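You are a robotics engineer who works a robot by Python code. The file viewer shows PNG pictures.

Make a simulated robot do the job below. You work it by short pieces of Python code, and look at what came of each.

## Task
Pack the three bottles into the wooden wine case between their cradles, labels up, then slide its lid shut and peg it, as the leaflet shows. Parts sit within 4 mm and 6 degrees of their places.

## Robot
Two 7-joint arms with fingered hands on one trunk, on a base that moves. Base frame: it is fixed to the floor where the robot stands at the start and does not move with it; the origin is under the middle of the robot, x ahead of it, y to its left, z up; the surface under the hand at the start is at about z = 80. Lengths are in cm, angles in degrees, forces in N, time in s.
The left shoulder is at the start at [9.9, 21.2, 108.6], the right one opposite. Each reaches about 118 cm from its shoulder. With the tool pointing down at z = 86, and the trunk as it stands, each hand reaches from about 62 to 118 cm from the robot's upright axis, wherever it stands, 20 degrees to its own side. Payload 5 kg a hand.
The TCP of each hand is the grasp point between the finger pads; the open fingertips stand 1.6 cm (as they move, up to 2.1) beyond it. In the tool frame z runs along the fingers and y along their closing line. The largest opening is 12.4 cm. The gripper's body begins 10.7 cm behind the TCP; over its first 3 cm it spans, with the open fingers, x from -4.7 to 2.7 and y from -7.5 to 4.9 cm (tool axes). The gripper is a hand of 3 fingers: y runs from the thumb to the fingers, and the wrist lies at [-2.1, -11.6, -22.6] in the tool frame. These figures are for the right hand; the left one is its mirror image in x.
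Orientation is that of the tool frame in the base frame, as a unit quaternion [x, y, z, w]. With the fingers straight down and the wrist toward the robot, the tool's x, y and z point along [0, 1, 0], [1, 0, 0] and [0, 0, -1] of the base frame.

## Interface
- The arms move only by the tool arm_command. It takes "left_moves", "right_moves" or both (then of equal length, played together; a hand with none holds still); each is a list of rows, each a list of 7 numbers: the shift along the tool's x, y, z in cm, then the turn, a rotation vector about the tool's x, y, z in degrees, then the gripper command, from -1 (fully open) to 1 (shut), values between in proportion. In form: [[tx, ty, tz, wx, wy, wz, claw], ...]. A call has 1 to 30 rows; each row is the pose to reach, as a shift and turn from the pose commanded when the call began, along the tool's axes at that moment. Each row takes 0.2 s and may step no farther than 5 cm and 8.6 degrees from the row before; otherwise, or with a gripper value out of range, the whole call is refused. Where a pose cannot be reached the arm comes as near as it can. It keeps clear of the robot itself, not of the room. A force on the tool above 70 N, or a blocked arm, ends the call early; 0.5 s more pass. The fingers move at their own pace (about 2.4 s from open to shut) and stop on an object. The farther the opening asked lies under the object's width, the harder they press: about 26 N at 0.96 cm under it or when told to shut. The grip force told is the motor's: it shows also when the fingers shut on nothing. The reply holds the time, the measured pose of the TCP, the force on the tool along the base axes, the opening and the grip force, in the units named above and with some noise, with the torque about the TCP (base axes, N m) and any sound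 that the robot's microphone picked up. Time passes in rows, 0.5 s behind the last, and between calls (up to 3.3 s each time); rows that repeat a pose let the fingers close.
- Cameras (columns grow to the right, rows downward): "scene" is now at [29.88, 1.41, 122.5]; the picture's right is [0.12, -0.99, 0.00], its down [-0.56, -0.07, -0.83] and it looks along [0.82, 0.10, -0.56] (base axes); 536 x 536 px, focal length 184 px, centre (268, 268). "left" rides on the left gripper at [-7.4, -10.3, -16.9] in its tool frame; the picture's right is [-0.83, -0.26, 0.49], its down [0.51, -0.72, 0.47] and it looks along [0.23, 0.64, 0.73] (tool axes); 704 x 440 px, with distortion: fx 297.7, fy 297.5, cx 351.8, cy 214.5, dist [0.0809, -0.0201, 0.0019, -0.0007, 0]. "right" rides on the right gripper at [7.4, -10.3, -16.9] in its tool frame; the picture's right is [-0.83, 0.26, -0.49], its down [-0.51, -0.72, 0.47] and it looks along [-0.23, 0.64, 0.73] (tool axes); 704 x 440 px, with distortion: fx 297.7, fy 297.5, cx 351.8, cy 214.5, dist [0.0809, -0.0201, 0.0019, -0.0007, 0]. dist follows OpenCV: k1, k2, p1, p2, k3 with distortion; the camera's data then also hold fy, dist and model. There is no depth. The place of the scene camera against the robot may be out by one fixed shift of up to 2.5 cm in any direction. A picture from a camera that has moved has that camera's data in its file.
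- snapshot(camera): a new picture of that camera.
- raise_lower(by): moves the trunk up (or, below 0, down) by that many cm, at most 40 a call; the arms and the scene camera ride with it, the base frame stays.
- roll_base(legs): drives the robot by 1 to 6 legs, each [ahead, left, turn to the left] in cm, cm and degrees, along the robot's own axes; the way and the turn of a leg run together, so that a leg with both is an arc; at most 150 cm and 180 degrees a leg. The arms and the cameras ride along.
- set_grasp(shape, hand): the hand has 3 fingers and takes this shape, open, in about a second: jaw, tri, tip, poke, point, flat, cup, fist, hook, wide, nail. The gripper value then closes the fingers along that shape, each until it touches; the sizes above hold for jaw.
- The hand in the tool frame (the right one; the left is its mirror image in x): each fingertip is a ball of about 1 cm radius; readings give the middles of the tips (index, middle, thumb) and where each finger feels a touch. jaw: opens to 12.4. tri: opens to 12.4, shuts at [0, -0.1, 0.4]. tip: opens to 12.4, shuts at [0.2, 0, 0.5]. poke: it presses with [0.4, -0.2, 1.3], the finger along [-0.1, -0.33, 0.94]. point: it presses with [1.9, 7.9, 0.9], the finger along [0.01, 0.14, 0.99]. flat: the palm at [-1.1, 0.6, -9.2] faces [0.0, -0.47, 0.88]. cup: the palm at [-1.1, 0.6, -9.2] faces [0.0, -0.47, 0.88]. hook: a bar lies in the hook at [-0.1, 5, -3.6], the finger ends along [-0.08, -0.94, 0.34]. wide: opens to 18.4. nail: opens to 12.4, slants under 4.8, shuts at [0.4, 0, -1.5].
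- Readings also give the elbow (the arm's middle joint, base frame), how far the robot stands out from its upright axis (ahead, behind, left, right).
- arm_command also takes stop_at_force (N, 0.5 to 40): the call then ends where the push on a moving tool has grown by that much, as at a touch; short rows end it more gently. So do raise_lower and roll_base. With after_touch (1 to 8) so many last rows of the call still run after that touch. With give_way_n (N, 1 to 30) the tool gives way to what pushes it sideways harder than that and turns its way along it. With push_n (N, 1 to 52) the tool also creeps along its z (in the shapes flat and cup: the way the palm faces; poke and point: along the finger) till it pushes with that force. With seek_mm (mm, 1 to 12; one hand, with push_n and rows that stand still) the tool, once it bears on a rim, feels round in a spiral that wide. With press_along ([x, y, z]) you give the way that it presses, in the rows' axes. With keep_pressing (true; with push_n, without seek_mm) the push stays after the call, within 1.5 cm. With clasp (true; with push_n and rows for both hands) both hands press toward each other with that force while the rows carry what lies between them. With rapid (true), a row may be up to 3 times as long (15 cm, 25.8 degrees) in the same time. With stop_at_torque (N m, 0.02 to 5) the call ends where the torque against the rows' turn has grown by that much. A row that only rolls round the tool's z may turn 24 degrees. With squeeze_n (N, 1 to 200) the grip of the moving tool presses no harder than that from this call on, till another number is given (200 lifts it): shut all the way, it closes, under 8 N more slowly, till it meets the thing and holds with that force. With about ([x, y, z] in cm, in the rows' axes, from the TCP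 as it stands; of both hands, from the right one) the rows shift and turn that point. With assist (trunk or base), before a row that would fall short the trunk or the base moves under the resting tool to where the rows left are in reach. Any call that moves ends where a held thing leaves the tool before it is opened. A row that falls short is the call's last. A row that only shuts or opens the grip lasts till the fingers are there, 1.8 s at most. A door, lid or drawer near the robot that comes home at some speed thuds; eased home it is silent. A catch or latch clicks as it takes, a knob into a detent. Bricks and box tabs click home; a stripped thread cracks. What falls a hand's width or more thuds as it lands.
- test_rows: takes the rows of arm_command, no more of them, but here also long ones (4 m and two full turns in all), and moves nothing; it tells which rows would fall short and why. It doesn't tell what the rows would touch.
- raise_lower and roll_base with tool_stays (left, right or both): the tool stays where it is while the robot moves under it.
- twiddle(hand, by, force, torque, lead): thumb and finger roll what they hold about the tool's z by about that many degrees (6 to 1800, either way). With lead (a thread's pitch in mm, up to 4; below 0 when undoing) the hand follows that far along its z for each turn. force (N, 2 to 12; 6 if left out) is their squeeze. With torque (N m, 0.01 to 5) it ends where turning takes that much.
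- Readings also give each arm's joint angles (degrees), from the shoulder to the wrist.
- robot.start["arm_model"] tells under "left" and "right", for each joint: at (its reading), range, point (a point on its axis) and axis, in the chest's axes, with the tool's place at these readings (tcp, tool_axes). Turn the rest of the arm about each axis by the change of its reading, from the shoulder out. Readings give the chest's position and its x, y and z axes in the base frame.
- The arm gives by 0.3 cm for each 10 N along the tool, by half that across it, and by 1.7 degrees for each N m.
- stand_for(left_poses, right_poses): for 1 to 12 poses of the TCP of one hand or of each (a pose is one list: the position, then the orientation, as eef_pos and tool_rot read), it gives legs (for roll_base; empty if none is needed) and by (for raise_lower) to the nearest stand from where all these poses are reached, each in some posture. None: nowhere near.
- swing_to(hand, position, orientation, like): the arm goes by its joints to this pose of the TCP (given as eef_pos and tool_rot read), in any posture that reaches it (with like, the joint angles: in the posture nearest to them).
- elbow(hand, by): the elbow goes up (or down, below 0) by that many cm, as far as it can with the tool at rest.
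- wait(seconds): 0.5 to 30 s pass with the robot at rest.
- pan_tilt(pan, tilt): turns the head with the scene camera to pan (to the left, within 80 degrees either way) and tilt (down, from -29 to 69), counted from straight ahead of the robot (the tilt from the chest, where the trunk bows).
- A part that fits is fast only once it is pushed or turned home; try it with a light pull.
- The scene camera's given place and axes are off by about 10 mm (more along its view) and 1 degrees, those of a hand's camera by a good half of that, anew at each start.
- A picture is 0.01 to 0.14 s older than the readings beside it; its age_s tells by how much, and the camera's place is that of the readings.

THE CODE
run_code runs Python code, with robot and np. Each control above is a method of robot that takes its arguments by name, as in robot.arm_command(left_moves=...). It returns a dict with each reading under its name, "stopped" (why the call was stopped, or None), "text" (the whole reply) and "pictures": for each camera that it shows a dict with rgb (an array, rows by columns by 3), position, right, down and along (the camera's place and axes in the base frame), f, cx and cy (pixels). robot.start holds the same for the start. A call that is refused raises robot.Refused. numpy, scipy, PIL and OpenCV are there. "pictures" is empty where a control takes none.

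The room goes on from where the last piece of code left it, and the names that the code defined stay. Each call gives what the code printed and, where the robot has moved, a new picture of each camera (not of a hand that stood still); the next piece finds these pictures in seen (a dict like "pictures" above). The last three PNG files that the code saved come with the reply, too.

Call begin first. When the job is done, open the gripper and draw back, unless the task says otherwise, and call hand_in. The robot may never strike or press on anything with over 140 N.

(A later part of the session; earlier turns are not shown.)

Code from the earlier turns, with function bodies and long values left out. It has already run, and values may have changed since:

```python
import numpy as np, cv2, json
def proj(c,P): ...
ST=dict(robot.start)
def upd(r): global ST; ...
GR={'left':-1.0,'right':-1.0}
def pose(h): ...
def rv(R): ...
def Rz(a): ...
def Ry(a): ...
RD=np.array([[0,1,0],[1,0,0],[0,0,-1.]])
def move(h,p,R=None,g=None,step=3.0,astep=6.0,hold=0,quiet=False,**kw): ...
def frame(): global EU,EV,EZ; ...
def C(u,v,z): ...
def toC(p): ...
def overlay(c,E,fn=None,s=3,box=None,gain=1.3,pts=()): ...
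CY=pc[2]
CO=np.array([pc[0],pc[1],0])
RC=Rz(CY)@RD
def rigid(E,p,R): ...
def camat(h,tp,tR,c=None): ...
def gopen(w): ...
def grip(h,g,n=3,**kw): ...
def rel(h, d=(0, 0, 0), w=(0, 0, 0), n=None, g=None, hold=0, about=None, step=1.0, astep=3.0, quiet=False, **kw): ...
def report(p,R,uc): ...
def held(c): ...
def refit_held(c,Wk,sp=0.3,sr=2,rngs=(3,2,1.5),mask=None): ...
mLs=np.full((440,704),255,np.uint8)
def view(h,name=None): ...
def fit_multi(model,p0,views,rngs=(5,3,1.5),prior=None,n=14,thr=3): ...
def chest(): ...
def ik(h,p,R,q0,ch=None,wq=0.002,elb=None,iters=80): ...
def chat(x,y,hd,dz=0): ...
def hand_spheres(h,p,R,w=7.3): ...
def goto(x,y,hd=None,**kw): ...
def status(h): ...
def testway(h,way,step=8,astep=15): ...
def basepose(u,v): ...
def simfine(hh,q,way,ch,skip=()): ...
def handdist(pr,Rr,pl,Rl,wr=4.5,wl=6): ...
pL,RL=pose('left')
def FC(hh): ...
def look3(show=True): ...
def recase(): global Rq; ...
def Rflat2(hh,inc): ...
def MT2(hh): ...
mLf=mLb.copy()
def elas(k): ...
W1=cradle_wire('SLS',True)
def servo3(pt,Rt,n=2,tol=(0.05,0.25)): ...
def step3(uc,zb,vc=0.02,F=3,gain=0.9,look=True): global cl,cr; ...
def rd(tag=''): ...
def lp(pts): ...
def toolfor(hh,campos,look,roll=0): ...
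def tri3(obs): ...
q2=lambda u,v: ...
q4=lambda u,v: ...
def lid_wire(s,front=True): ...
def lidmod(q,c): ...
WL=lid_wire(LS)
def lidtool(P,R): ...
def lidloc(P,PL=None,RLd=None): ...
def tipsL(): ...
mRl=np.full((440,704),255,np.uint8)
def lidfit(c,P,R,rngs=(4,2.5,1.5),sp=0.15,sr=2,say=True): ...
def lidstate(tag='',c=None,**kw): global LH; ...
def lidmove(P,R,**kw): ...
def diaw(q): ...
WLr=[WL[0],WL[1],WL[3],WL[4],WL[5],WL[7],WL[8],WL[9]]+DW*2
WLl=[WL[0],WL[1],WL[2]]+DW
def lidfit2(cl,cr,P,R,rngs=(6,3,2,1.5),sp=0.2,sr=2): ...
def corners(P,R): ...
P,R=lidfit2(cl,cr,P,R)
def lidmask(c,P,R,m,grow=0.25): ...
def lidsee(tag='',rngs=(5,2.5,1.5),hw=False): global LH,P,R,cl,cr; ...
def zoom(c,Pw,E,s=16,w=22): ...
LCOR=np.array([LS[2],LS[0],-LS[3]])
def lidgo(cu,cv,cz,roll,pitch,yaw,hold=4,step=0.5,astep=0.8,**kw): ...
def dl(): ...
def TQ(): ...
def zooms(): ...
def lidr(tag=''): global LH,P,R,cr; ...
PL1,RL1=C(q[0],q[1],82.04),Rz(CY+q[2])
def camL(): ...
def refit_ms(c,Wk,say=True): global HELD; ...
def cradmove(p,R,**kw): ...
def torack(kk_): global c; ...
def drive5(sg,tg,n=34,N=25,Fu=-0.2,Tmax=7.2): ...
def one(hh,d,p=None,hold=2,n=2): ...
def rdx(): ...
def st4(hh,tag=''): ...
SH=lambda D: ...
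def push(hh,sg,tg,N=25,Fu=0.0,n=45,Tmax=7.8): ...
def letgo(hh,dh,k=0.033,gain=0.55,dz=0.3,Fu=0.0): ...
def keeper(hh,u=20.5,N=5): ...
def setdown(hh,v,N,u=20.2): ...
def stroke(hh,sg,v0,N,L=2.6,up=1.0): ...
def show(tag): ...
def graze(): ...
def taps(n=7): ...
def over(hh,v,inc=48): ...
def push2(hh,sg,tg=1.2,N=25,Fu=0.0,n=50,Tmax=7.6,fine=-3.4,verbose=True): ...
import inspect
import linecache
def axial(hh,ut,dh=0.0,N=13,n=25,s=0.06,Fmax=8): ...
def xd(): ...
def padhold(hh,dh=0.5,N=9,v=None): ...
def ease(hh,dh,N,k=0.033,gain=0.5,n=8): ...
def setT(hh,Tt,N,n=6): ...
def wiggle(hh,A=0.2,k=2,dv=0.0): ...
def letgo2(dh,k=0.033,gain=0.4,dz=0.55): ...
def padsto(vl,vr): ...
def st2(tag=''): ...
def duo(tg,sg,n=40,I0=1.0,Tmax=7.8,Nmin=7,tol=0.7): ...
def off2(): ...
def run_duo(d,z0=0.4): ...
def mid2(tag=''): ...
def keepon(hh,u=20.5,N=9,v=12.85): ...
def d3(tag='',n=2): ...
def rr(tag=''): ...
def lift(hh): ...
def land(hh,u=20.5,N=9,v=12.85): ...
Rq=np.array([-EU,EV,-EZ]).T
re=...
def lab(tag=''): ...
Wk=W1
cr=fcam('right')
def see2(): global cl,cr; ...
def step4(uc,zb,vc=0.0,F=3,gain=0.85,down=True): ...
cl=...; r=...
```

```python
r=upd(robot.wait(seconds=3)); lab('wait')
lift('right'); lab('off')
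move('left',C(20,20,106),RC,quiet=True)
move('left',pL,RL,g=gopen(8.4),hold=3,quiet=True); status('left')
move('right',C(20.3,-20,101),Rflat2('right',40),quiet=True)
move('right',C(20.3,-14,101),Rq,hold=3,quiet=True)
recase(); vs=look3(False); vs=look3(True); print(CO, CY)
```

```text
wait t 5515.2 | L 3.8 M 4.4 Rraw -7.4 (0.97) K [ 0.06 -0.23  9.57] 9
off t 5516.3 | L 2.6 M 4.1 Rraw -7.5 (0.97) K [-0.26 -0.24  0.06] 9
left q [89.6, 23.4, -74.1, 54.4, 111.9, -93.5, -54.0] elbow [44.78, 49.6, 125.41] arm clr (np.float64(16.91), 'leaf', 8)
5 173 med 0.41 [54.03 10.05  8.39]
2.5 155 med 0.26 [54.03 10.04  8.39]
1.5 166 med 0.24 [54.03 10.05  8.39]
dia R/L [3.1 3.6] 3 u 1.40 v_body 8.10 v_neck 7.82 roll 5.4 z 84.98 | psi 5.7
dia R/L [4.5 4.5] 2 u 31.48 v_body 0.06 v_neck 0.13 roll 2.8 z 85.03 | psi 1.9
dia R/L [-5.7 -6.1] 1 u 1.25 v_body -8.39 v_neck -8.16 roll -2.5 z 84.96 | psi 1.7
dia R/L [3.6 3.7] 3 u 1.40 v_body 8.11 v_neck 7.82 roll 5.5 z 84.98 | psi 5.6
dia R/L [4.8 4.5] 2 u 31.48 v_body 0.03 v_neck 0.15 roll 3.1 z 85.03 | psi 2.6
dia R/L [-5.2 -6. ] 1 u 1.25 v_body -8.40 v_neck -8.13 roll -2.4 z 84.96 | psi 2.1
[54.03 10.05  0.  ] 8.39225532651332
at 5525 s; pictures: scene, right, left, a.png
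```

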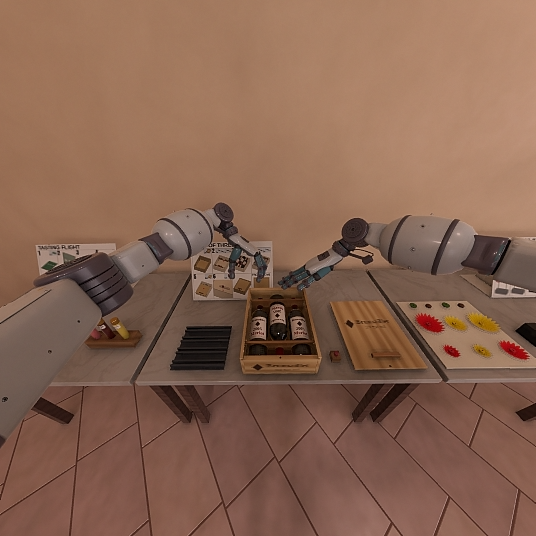

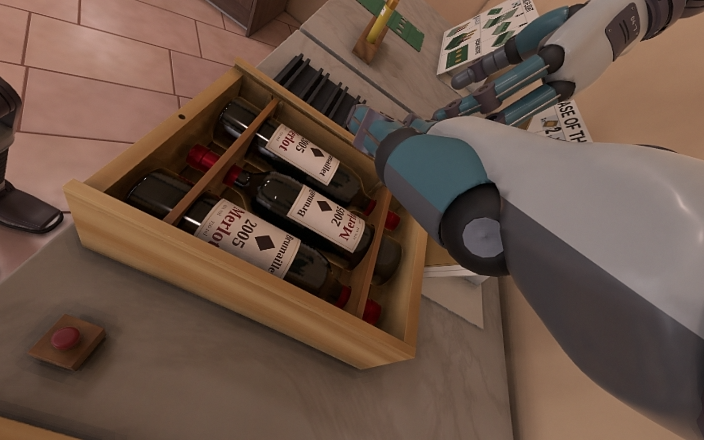

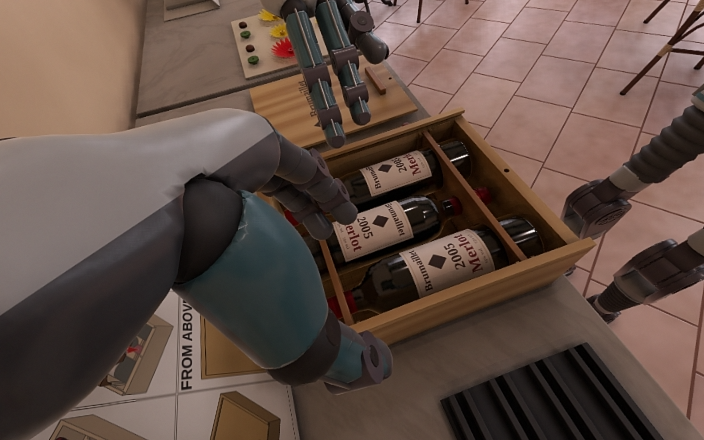

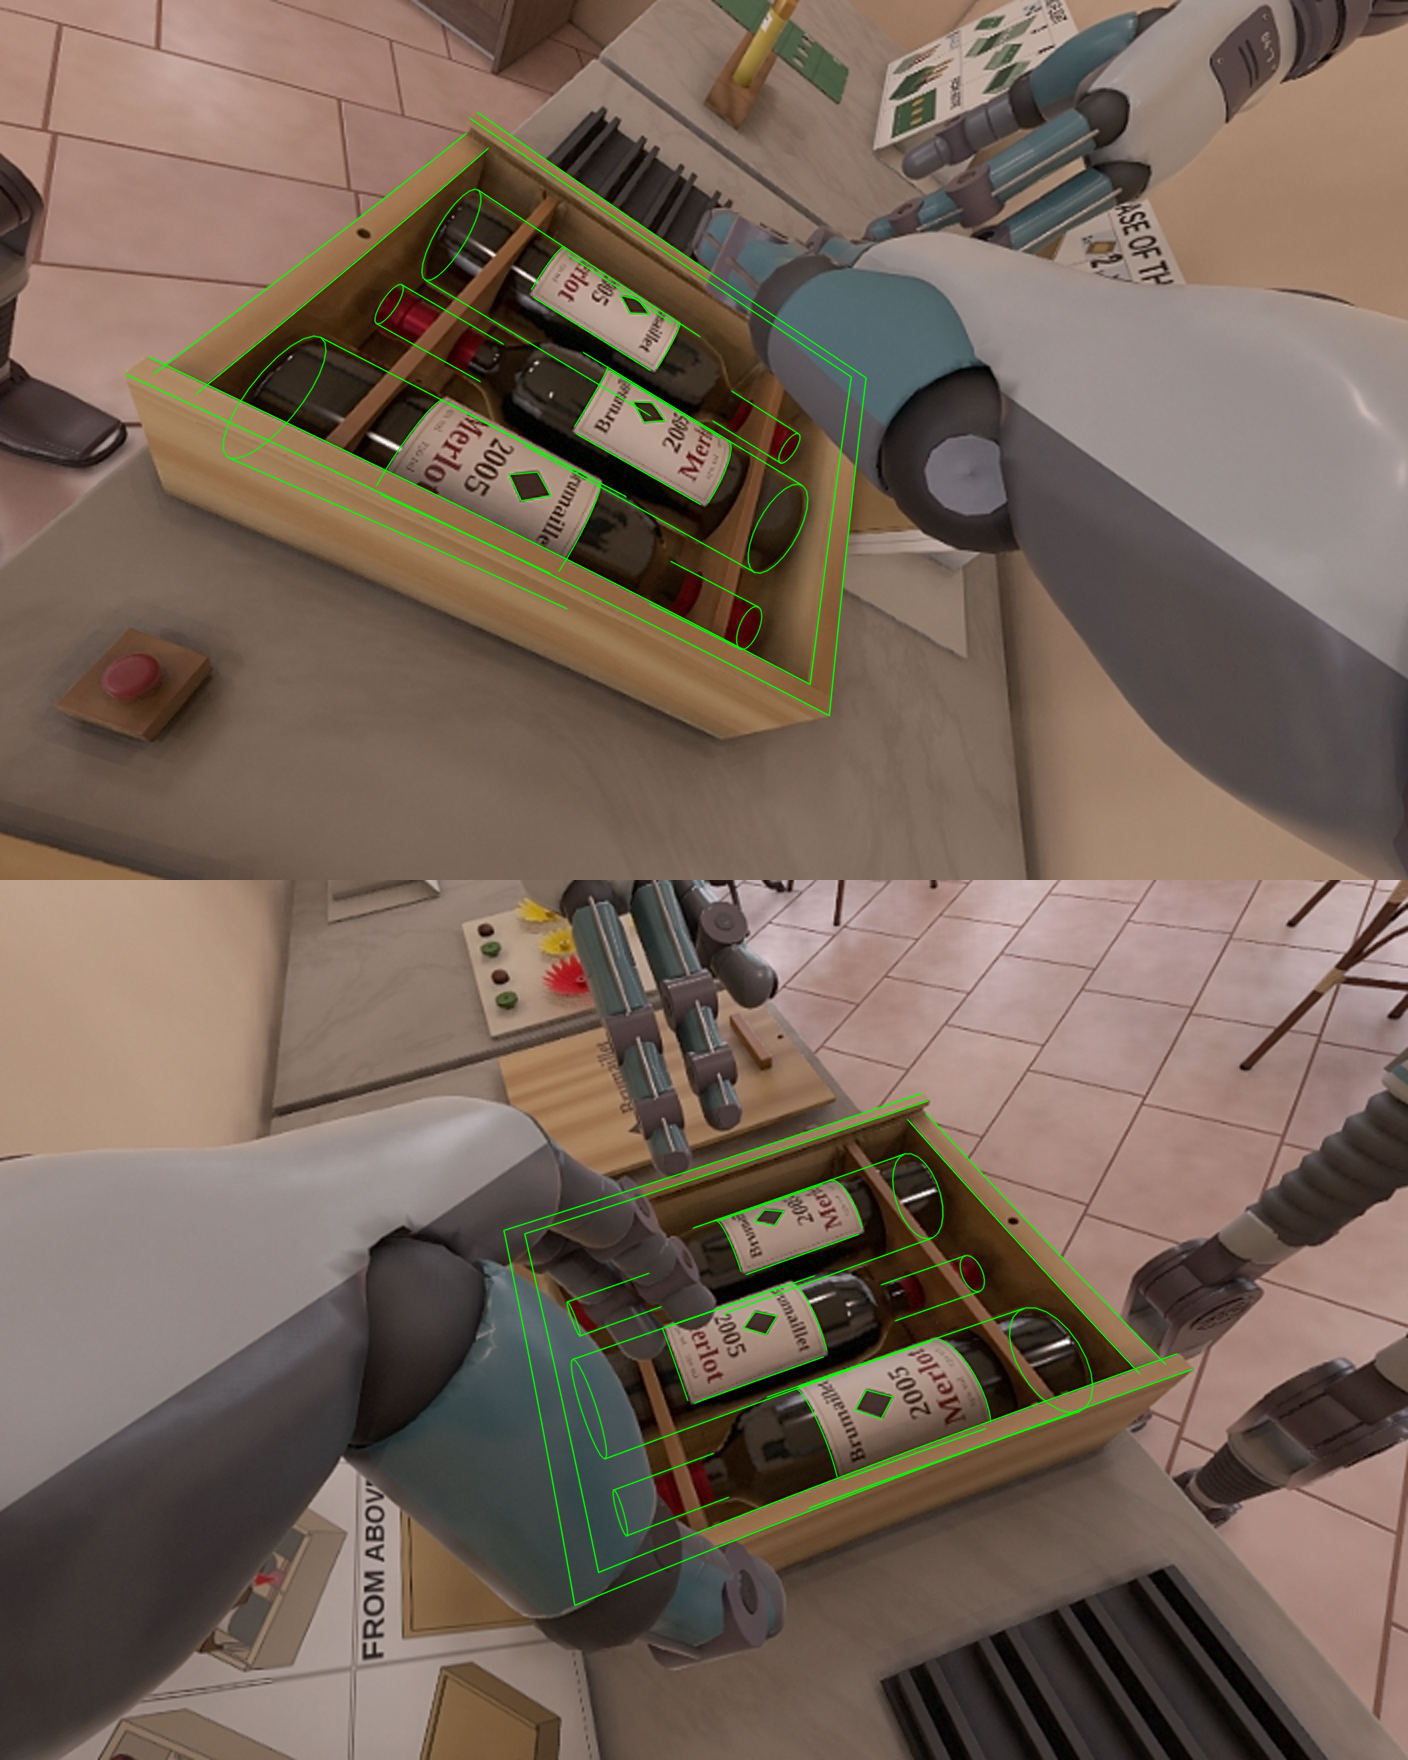

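```python
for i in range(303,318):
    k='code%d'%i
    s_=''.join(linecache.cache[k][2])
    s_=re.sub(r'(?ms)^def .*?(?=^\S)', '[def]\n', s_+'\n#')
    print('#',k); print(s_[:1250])
print(WLl,WLr,LCOR)
```

```text
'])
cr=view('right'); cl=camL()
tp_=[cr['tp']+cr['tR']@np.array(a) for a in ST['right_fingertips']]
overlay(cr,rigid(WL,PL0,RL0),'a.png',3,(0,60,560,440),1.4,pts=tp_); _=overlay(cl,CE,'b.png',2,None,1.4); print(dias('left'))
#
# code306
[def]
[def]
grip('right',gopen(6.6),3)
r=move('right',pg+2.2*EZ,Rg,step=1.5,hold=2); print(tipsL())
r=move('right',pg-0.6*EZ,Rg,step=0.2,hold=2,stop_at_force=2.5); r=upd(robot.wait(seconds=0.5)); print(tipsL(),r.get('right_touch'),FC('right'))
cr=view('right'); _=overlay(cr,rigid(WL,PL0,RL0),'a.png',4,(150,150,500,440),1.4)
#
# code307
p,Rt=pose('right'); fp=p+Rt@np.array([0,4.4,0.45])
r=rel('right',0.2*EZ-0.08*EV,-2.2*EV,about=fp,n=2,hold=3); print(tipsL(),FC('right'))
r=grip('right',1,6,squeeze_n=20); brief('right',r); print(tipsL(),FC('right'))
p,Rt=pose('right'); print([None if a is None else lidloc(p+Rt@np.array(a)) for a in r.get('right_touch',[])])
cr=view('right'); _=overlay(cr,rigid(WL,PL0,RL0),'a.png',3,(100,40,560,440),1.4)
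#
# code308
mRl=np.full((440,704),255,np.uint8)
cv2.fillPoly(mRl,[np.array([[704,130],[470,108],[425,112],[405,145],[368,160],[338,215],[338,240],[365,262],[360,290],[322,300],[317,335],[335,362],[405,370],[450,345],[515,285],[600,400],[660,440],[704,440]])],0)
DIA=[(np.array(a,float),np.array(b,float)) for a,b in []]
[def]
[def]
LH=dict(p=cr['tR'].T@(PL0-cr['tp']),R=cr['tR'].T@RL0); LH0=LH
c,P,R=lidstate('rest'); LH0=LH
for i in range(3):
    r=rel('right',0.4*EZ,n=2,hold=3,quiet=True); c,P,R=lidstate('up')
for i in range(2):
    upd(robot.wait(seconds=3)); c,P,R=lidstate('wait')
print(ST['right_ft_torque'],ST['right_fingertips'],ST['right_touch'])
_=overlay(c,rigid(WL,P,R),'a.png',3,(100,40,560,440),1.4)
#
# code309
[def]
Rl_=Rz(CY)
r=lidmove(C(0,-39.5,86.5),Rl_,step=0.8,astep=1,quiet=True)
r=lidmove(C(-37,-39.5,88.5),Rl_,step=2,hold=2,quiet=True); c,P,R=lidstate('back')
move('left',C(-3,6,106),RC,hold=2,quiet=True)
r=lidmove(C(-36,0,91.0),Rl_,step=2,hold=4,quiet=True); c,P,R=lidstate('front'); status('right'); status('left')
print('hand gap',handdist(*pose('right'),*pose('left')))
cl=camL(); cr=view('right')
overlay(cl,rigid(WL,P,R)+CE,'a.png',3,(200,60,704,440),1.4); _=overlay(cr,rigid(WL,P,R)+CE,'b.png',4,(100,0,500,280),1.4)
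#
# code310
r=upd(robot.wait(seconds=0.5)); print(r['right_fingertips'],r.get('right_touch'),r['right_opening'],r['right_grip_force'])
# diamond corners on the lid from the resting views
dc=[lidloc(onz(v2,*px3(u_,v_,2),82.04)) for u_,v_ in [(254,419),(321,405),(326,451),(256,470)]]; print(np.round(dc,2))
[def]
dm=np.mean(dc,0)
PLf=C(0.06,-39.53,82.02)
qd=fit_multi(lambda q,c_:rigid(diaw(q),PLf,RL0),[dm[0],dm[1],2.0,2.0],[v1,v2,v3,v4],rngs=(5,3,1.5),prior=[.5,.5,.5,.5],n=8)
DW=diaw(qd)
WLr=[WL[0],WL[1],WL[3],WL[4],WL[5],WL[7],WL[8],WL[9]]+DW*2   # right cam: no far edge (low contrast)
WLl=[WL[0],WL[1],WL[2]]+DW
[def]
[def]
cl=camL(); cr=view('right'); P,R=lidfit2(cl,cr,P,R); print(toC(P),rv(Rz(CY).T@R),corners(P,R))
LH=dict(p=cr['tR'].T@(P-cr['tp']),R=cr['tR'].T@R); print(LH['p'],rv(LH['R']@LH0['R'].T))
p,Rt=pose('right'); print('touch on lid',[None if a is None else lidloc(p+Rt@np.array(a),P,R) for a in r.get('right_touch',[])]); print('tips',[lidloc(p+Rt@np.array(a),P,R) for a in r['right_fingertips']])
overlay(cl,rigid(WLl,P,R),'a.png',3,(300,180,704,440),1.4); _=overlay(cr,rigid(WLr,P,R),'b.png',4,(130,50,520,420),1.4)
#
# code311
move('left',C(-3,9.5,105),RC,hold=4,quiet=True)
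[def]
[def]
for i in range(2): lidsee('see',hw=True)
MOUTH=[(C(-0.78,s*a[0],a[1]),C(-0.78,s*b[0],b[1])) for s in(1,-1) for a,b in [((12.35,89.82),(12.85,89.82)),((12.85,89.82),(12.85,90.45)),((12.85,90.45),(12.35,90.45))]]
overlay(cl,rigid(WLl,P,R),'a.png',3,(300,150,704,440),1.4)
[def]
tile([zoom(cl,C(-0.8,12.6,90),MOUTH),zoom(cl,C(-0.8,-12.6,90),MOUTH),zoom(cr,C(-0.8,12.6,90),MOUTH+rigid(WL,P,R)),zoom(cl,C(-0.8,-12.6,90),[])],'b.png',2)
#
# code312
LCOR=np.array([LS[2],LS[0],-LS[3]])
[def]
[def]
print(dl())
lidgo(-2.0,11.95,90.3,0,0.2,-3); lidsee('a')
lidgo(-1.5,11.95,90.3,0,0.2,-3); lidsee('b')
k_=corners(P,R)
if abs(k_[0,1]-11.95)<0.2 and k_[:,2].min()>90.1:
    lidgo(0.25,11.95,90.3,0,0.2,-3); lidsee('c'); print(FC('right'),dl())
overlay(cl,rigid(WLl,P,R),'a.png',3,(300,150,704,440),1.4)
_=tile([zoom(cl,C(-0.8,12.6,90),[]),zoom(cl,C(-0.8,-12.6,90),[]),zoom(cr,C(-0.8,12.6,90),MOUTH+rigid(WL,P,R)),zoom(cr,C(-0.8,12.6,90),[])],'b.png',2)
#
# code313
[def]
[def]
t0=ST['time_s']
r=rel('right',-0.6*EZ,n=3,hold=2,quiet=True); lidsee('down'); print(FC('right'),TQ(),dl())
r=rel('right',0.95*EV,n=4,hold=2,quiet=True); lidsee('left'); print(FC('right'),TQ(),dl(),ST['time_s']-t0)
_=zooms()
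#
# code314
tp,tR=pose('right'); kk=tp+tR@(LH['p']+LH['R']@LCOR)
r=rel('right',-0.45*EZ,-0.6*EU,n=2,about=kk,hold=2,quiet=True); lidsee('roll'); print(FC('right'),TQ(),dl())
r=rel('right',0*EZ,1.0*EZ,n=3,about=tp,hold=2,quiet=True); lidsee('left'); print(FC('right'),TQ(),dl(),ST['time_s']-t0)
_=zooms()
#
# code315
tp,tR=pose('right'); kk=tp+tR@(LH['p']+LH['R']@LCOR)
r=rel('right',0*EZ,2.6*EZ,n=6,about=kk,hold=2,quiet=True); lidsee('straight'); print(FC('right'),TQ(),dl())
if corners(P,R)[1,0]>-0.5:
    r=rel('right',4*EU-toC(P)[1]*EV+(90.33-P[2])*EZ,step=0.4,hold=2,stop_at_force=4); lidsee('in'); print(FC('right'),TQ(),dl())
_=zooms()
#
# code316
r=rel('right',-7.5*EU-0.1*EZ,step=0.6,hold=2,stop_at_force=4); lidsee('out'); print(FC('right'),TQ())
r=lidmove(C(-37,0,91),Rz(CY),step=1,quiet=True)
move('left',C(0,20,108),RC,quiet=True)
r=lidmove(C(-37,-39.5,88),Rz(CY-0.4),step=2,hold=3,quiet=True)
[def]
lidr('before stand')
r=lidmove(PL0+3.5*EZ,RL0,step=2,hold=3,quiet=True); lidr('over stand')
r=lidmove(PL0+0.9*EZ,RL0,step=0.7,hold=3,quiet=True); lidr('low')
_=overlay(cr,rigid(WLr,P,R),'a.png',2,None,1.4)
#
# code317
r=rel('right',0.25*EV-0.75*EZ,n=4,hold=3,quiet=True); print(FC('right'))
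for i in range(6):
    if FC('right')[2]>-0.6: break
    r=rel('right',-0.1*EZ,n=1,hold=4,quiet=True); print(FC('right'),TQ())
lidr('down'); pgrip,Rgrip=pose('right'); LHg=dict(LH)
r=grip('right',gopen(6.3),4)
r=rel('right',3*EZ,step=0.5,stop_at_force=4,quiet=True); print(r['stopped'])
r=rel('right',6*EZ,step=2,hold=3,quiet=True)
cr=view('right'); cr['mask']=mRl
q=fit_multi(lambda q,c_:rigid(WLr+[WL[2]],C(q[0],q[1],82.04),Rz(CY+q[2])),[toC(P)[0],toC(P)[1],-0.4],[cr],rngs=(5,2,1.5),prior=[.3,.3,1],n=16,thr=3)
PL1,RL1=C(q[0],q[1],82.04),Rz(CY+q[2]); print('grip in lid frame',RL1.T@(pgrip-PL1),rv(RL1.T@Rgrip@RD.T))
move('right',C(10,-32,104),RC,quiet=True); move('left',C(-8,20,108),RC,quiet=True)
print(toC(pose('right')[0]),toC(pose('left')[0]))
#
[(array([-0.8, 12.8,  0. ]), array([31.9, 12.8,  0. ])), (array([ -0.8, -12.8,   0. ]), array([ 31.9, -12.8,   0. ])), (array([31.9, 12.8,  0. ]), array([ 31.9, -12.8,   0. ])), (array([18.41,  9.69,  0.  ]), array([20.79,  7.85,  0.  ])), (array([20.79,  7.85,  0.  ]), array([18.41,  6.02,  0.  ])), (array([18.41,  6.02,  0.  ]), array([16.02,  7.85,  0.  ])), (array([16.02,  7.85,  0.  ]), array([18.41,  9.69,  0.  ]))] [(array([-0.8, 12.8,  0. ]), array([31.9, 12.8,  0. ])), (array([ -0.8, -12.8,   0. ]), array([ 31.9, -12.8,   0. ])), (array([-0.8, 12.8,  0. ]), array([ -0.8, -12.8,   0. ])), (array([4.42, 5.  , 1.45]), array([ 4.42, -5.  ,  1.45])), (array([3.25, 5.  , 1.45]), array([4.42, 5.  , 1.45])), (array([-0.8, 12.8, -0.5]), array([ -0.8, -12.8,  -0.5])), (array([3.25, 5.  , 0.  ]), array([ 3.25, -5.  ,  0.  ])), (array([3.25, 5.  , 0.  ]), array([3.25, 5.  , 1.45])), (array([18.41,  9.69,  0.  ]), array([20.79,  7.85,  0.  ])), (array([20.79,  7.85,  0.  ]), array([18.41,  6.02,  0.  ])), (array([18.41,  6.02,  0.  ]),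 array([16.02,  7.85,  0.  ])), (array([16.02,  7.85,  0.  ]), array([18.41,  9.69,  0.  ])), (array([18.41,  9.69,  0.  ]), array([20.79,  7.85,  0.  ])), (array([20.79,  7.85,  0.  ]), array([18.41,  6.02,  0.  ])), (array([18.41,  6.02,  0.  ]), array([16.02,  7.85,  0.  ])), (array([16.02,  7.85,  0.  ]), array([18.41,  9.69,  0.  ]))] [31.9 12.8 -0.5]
at 5525 s; pictures: none, as the robot has not moved
```

```python
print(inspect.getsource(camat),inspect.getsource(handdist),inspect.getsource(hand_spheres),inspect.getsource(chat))
RgL=Ry(-12.5)@RD; pgL=np.array([1.75,-0.1,1.06])
def lidtool(P_,R_): return P_+R_@pgL,R_@RgL
ch=chat(*basepose(-88,-4),8.7)
pe,Re=lidtool(C(0,0,90.33),Rz(CY))
q0=np.array([85,40,-85,70,80,-70,-20.])
for yaw in (0,20,35,50):
    for u_ in (6,10,14,18):
        Rk=Rz(yaw)@Rflat2('left',47); pk=C(u_,12.85,91.75)-Rk@MT2('left')
        qq,e,m,pts=ik('left',pk,Rk,q0,ch,iters=80); cm=camat('left',pk,Rk)
        uv=proj(cm,np.array([C(-0.8,12.6,90),C(-0.8,-12.6,90),C(-8,12.6,90)])).round().astype(int)
        vis=[int(0<=a<704 and 0<=b<440 and mLf[b,a]>0) for a,b in uv]
        print(yaw,u_,np.round(qq),'err',np.round(e,2),'margin %.0f'%m,'cam',toC(cm['position']).round(0),uv.tolist(),vis,'gap %.1f'%handdist(pe,Re,pk,Rk)[0])
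```

```text
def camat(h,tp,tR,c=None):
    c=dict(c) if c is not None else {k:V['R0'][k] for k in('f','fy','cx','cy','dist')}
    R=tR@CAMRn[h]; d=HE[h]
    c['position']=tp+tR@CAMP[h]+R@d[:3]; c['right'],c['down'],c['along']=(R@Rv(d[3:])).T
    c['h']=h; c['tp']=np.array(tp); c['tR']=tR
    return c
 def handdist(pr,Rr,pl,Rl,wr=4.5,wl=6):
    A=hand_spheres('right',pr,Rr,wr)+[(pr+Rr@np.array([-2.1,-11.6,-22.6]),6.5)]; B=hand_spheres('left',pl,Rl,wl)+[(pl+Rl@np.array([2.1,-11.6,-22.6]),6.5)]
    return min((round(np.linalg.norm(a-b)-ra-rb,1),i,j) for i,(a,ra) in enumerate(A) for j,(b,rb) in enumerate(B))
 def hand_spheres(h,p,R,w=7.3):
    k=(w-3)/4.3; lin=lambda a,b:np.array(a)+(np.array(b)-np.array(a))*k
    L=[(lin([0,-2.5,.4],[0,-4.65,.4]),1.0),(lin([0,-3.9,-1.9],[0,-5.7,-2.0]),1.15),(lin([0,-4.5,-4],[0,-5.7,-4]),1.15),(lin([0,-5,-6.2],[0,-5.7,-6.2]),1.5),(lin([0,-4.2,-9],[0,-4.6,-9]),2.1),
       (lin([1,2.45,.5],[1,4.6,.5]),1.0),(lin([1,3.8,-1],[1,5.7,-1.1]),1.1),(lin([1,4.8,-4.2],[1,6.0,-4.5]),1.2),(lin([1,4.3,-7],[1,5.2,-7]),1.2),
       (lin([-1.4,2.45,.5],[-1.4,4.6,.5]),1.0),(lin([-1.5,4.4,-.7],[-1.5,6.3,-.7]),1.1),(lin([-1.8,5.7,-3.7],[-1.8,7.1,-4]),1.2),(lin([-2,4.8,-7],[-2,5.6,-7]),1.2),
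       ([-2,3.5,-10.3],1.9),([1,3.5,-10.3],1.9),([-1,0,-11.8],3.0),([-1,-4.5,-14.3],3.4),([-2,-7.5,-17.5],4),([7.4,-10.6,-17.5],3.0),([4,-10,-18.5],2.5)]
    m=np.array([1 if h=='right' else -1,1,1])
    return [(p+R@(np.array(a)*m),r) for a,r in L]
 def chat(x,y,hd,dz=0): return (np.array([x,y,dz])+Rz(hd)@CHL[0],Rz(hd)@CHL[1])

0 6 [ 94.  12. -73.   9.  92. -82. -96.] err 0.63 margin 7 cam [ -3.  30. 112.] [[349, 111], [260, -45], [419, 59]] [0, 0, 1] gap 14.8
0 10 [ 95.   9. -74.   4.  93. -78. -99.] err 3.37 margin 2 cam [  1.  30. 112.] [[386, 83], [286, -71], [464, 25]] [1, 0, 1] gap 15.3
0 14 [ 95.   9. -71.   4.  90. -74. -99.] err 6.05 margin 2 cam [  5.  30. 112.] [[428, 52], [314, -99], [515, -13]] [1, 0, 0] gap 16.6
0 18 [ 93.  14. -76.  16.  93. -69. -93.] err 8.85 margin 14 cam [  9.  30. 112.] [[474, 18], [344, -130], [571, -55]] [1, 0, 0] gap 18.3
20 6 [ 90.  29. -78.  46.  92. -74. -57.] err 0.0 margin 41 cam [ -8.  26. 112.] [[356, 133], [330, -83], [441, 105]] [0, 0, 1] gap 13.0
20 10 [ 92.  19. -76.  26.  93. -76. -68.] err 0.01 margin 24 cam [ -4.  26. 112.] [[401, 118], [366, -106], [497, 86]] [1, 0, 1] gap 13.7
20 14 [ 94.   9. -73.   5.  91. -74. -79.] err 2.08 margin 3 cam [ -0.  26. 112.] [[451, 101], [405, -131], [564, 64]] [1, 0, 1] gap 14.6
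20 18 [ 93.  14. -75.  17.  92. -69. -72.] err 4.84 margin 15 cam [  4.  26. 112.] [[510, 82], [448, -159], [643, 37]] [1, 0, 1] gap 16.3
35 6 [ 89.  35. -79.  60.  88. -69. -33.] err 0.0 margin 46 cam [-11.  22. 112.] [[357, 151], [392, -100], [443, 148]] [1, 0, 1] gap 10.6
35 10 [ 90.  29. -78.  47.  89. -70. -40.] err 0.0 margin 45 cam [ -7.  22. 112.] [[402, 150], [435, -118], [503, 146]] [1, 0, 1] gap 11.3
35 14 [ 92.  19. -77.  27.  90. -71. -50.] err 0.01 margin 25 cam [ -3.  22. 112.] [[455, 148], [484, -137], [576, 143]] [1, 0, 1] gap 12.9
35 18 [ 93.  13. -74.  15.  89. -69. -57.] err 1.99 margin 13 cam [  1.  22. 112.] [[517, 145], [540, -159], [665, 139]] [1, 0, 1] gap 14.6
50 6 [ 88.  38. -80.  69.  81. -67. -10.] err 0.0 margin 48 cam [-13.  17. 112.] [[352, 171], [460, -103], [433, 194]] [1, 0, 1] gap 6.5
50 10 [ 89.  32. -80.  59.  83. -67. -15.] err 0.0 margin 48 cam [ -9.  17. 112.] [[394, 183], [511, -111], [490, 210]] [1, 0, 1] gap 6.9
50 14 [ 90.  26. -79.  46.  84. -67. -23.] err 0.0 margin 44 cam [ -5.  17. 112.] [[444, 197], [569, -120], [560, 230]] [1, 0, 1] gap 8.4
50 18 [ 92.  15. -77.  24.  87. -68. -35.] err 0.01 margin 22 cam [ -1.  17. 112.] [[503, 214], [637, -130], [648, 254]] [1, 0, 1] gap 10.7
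at 5525 s; pictures: none, as the robot has not moved
```

```python
move('right',C(14,-30,104),Rq,quiet=True)
upd(robot.set_grasp(shape='tri',hand='right')); GR['right']=-1.0
testway('right',[(C(10,-32,104),RC)]); testway('left',[(C(20,24,106),RC)])
move('right',C(10,-32,104),RC,g=gopen(6.6),quiet=True); move('left',C(20,24,106),RC,quiet=True); status('right'); status('left')
r=goto(*basepose(-88,-4),8.7); print(toC(pose('left')[0]),toC(pose('right')[0]))
pg,Rg=lidtool(PL1,RL1); ps,Rs=lidtool(C(-34.5,0,90.5),Rz(CY)); pe,Re=lidtool(C(0,0,90.33),Rz(CY))
way=[(pg+8*EZ,Rg),(pg,Rg),(pg+4*EZ,Rg),(pg+7*EZ-37*EU,Rg),(ps,Rs),(pe,Re)]
simfine('right',np.array(ST['right_joint angles']),way,chest()); testway('right',way,step=12)
move('right',pg+8*EZ,Rg,g=gopen(6.6),hold=4,quiet=True); status('right')
cr=view('right'); cr['mask']=mRl
q=fit_multi(lambda q,c_:rigid(WLr+[WL[2]],PL1+np.r_[q[:2],0],Rz(q[2])@RL1),[0,0,0],[cr],rngs=(6,3,1.5),prior=[.4,.4,1],n=16,thr=3)
PL2,RL2=PL1+np.r_[q[:2],0],Rz(q[2])@RL1
_=overlay(cr,rigid(WL,PL2,RL2),'a.png',2.5,(0,40,600,440),1.4)
```

```text
7 rows: every row is in reach
right fingertips at the last pose, as now bent (base frame): [[75.9, -17.7, 103.7], [76.1, -20.2, 103.4], [62.1, -19.9, 103.5]]
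7 rows: every row is in reach
left fingertips at the last pose, as now bent (base frame): [[75.6, 36.2, 105.5], [75.1, 38.5, 105.6], [65.0, 35.8, 105.7]]
right q [99.8, 77.4, -97.4, 124.5, 51.6, -58.9, 59.4] elbow [30.2, -57.93, 133.85] arm clr (np.float64(32.34), 'caseR', 8)
left q [90.7, 55.0, -82.1, 113.6, 49.8, -71.7, 62.6] elbow [27.28, 68.27, 128.98] arm clr (np.float64(30.5), 'caseL', 8)
base [-32.67, -6.95, 8.9] None
[-17.93  17.2  106.09] [-27.77 -38.53 104.06]
     [ 87.  49. -94.  75.  41. -33.  57.] maxstep 5 minq6 33 margin 23 (np.float64(20.83), 'lidh')
     [ 80.  45. -93.  68.  35. -28.  60.] maxstep 5 minq6 28 margin 23 (np.float64(14.04), 'lidh')
     [ 83.  47. -93.  72.  38. -30.  58.] maxstep 5 minq6 28 margin 23 (np.float64(17.34), 'lidh')
     [ 65.  82. -87. 129.   5. -48.  86.] maxstep 6 minq6 28 margin 15 (np.float64(45.85), 'table')
     [ 66.  31. -86. 125.   5. -94.  87.] maxstep 6 minq6 28 margin 11 (np.float64(42.38), 'caseF')
     [ 78.  18. -79.  73.  21. -61.  68.] maxstep 6 minq6 28 margin 11 (np.float64(14.92), 'caseF')
16 rows: every row is in reach
right fingertips at the last pose, as now bent (base frame): [[59.8, 12.0, 91.8], [60.1, 9.7, 91.8], [51.6, 9.6, 90.2]]
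right q [89.7, 48.7, -98.1, 75.3, 41.5, -31.3, 58.9] elbow [11.25, -55.04, 126.25] arm clr (np.float64(21.0), 'lidh', 8)
fit [-0.14  0.05  0.07] 210 0.13
at 5542 s; pictures: scene, right, left, a.png
```

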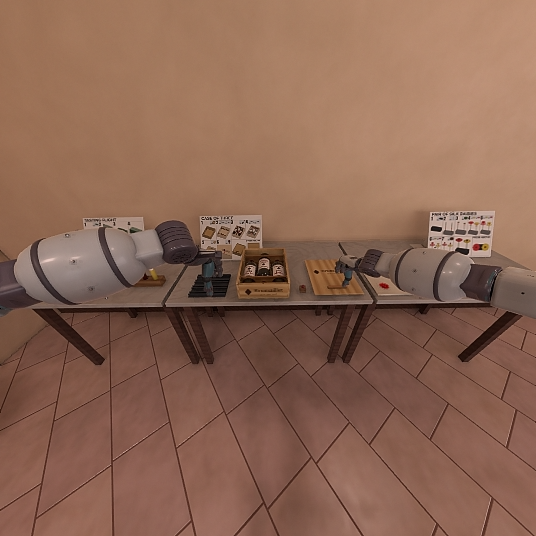

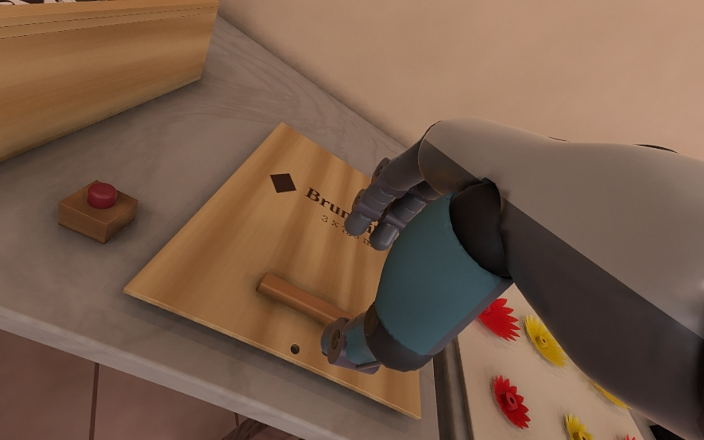

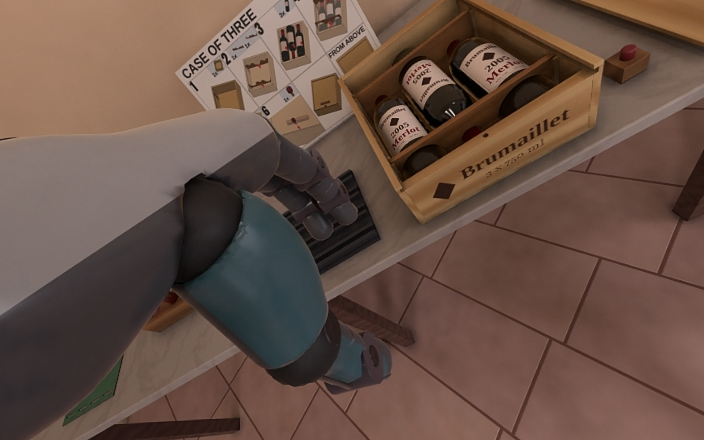

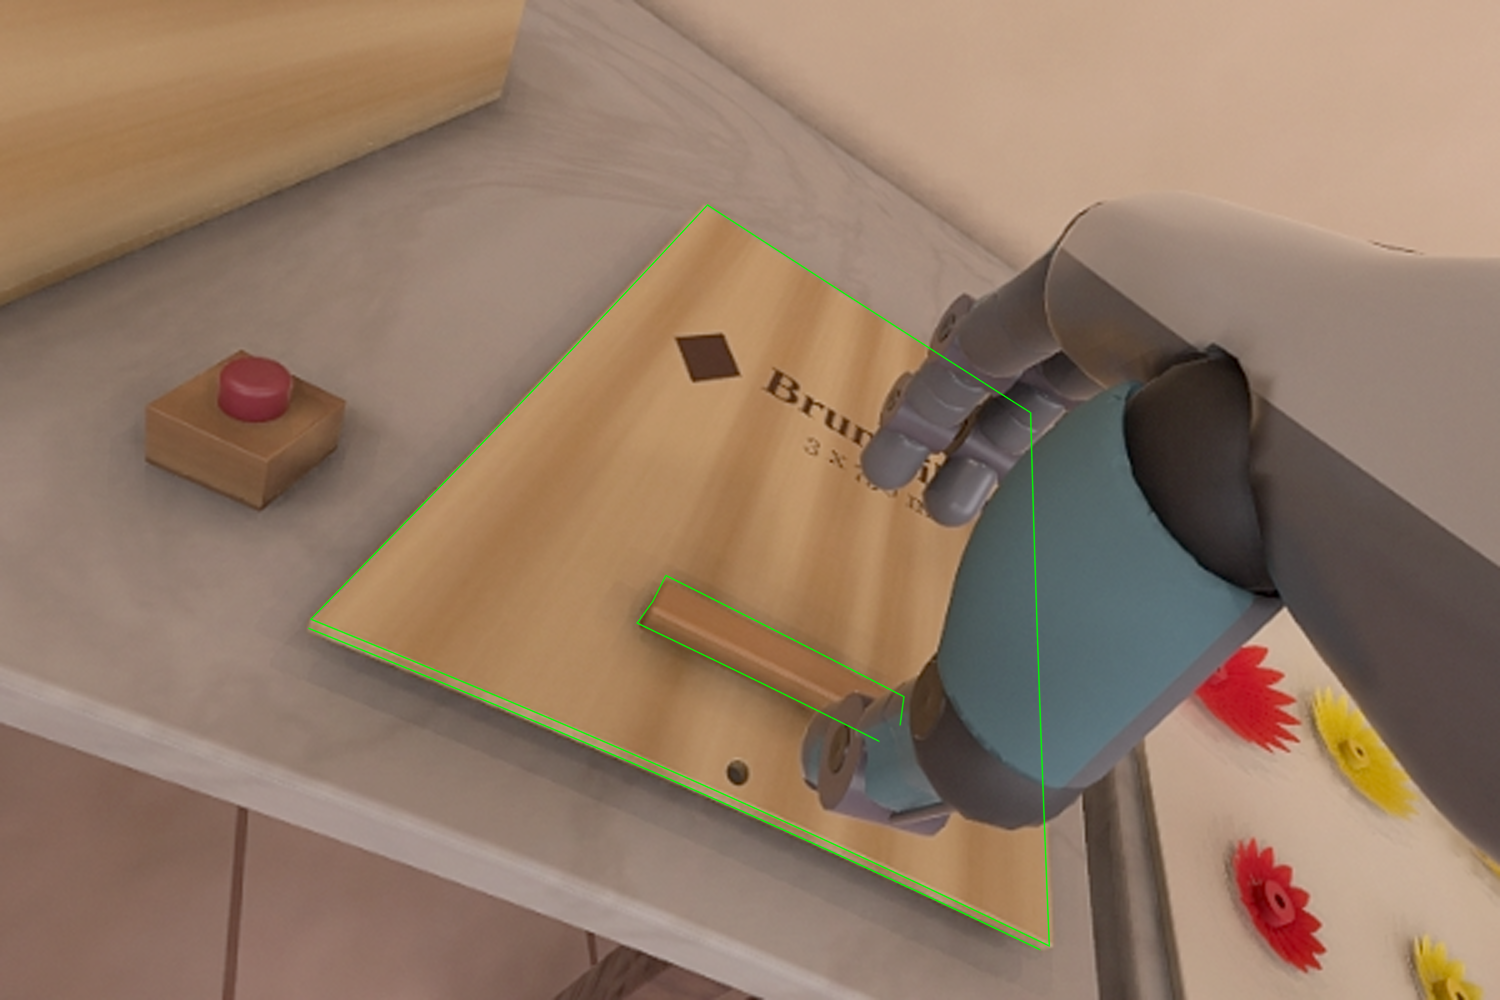

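```python
PL0,RL0=PL2,RL2
pg,Rg=lidtool(PL0,RL0)
r=move('right',pg+2.2*EZ,Rg,step=1.5,hold=3,quiet=True); print(tipsL())
r=move('right',pg-0.6*EZ,Rg,step=0.2,hold=2,stop_at_force=2.5,quiet=True); print(r['stopped']); r=upd(robot.wait(seconds=0.5)); print(tipsL(),r.get('right_touch'),FC('right'))
print('TCP in lid',lidloc(pose('right')[0]),rv(RL0.T@pose('right')[1]@RD.T))
cr=view('right'); _=overlay(cr,rigid(WL,PL0,RL0),'a.png',4,(150,150,500,440),1.4)
```

```text
[[ 5.87  1.05  3.66]
 [ 5.87 -1.33  3.54]
 [-2.59 -0.14  1.98]]
stopped in row 14 (right hand): the force on the tool changed by as much as was asked; the commanded pose now lies on the row's line, as far along as the tool got
[[ 6.01  1.21  1.3 ]
 [ 6.03 -1.17  1.18]
 [-2.44 -0.05 -0.38]] [None, [-1.72, 4.17, 1.63], None] [-0.12 -0.21  0.83]
TCP in lid [ 1.79 -0.01  0.85] [ -0.17 -12.28   0.08]
at 5547 s; pictures: scene, right, a.png
```

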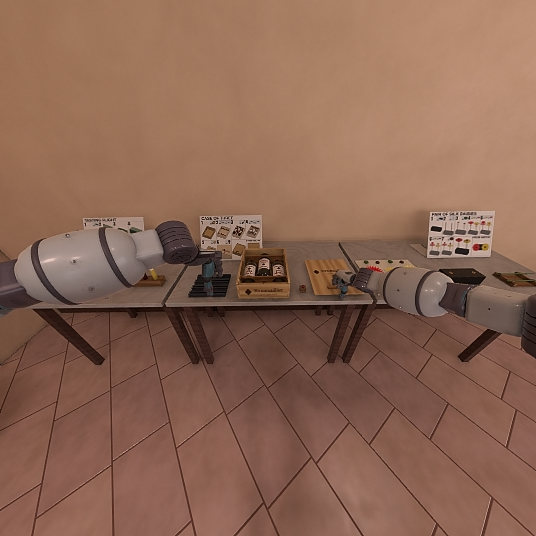

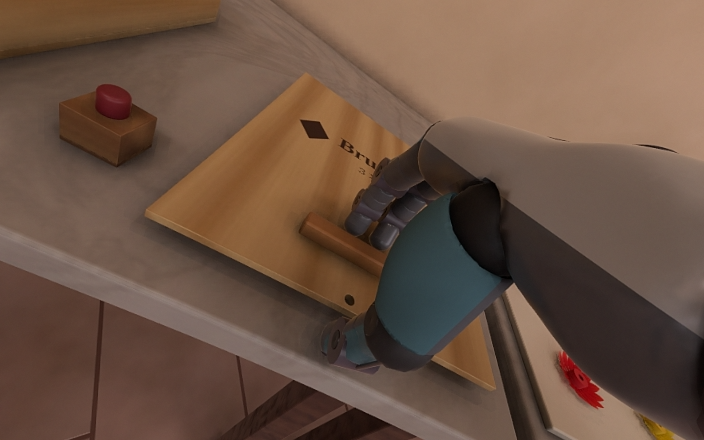

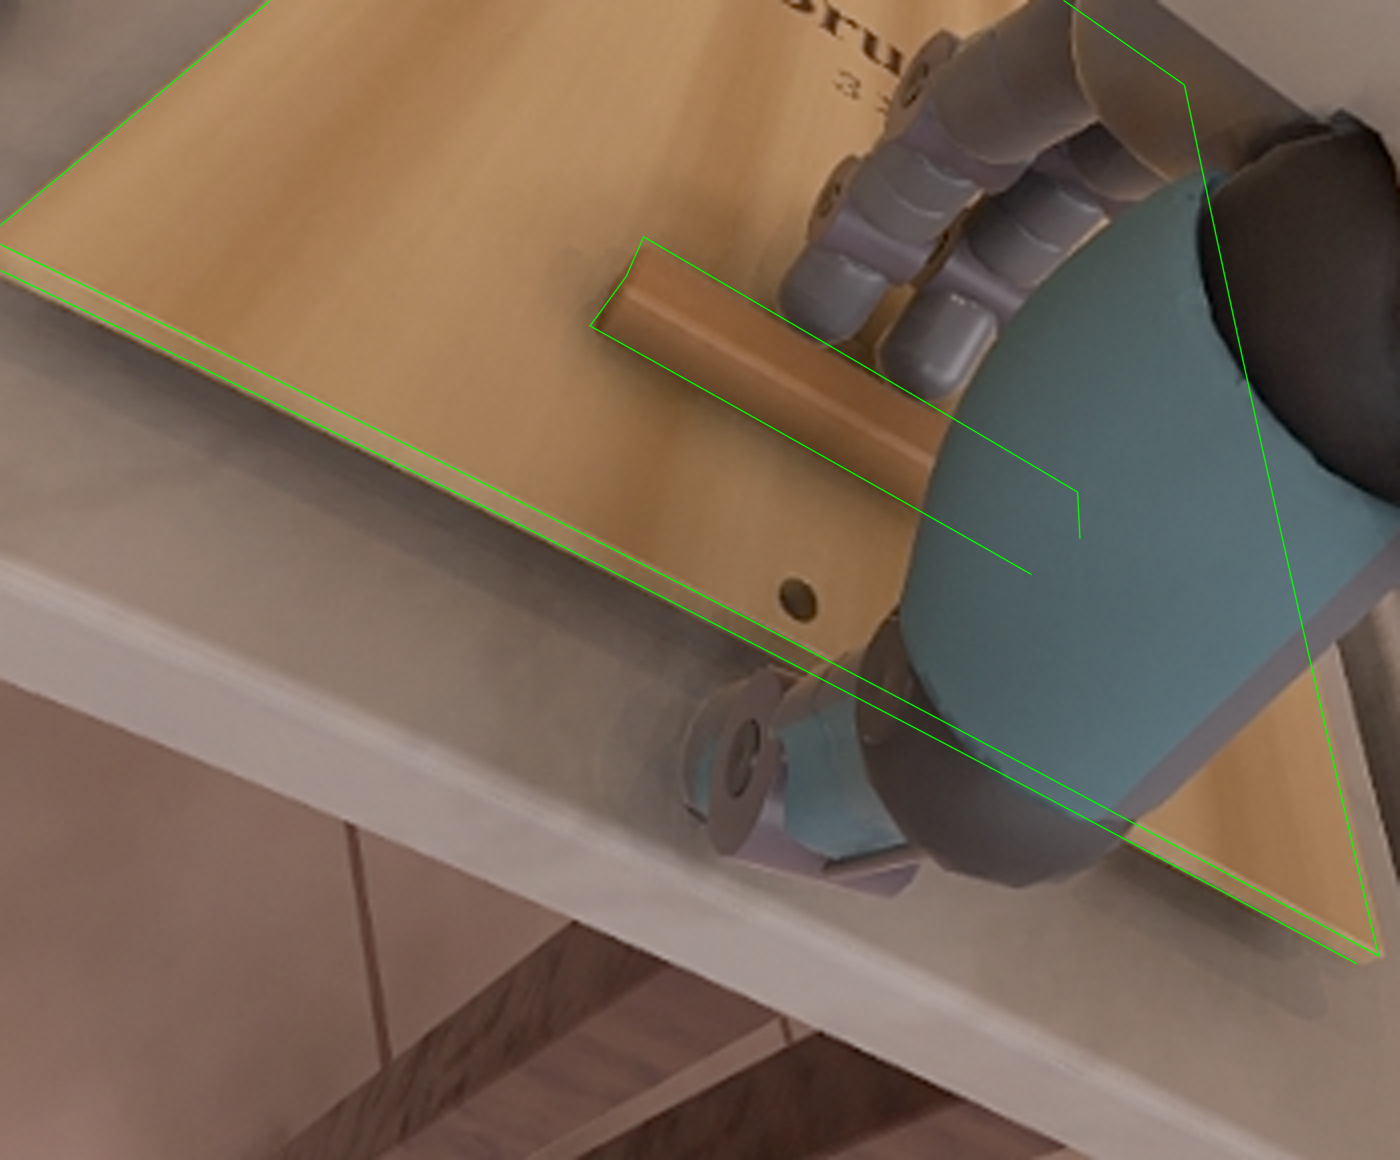

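```python
r=rel('right',0.17*EZ-0.06*EV,n=2,hold=3,quiet=True); print(tipsL(),FC('right'))
r=grip('right',1,6,squeeze_n=20); print(r['right_opening'],r['right_grip_force'],tipsL(),FC('right'))
p,Rt=pose('right'); print([None if a is None else lidloc(p+Rt@np.array(a)) for a in r.get('right_touch',[])])
cr=view('right'); LH=dict(p=cr['tR'].T@(PL0-cr['tp']),R=cr['tR'].T@RL0); LH0=LH
lidr('rest'); LH0=LH
for i in range(3):
    r=rel('right',0.4*EZ,n=2,hold=3,quiet=True); lidr('up')
upd(robot.wait(seconds=2)); lidr('wait')
_=overlay(cr,rigid(WL,P,R),'a.png',3,(100,40,560,440),1.4)
```

```text
[[ 5.93  1.18  1.34]
 [ 5.96 -1.2   1.22]
 [-2.52 -0.1  -0.34]] [-0.15  0.02 -0.36]
4.69 20.3 [[ 5.02  1.21  1.27]
 [ 5.03 -1.28  1.23]
 [-1.62 -0.04  0.05]] [0.92 0.03 1.6 ]
[array([4.34, 1.29, 1.22]), array([ 4.61, -1.26,  0.96]), array([-0.89, -0.04,  0.02])]
rest hole [  0.35 -39.3   82.18] rot [-0.3   0.18 -0.13] hand [ 0.18 -0.32  0.07] 4.69 [0.92 0.03 1.6 ]
up hole [  0.43 -39.39  82.51] rot [ 0.04  0.54 -0.11] hand [ 0.2   0.2  -0.06] 4.68 [ 0.1  -0.09 -2.18]
up hole [  0.33 -39.43  83.01] rot [0.98 0.62 0.21] hand [ 0.57  1.1  -0.06] 4.64 [-0.05  0.5  -2.49]
up hole [  0.29 -39.47  83.31] rot [0.9  0.73 0.07] hand [ 0.61  1.03 -0.02] 4.64 [ 0.07 -0.06 -2.27]
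wait hole [  0.28 -39.47  83.31] rot [0.89 0.74 0.04] hand [0.62 1.02 0.01] 4.64 [ 0.03  0.03 -2.44]
at 5556 s; pictures: scene, right, a.png
```

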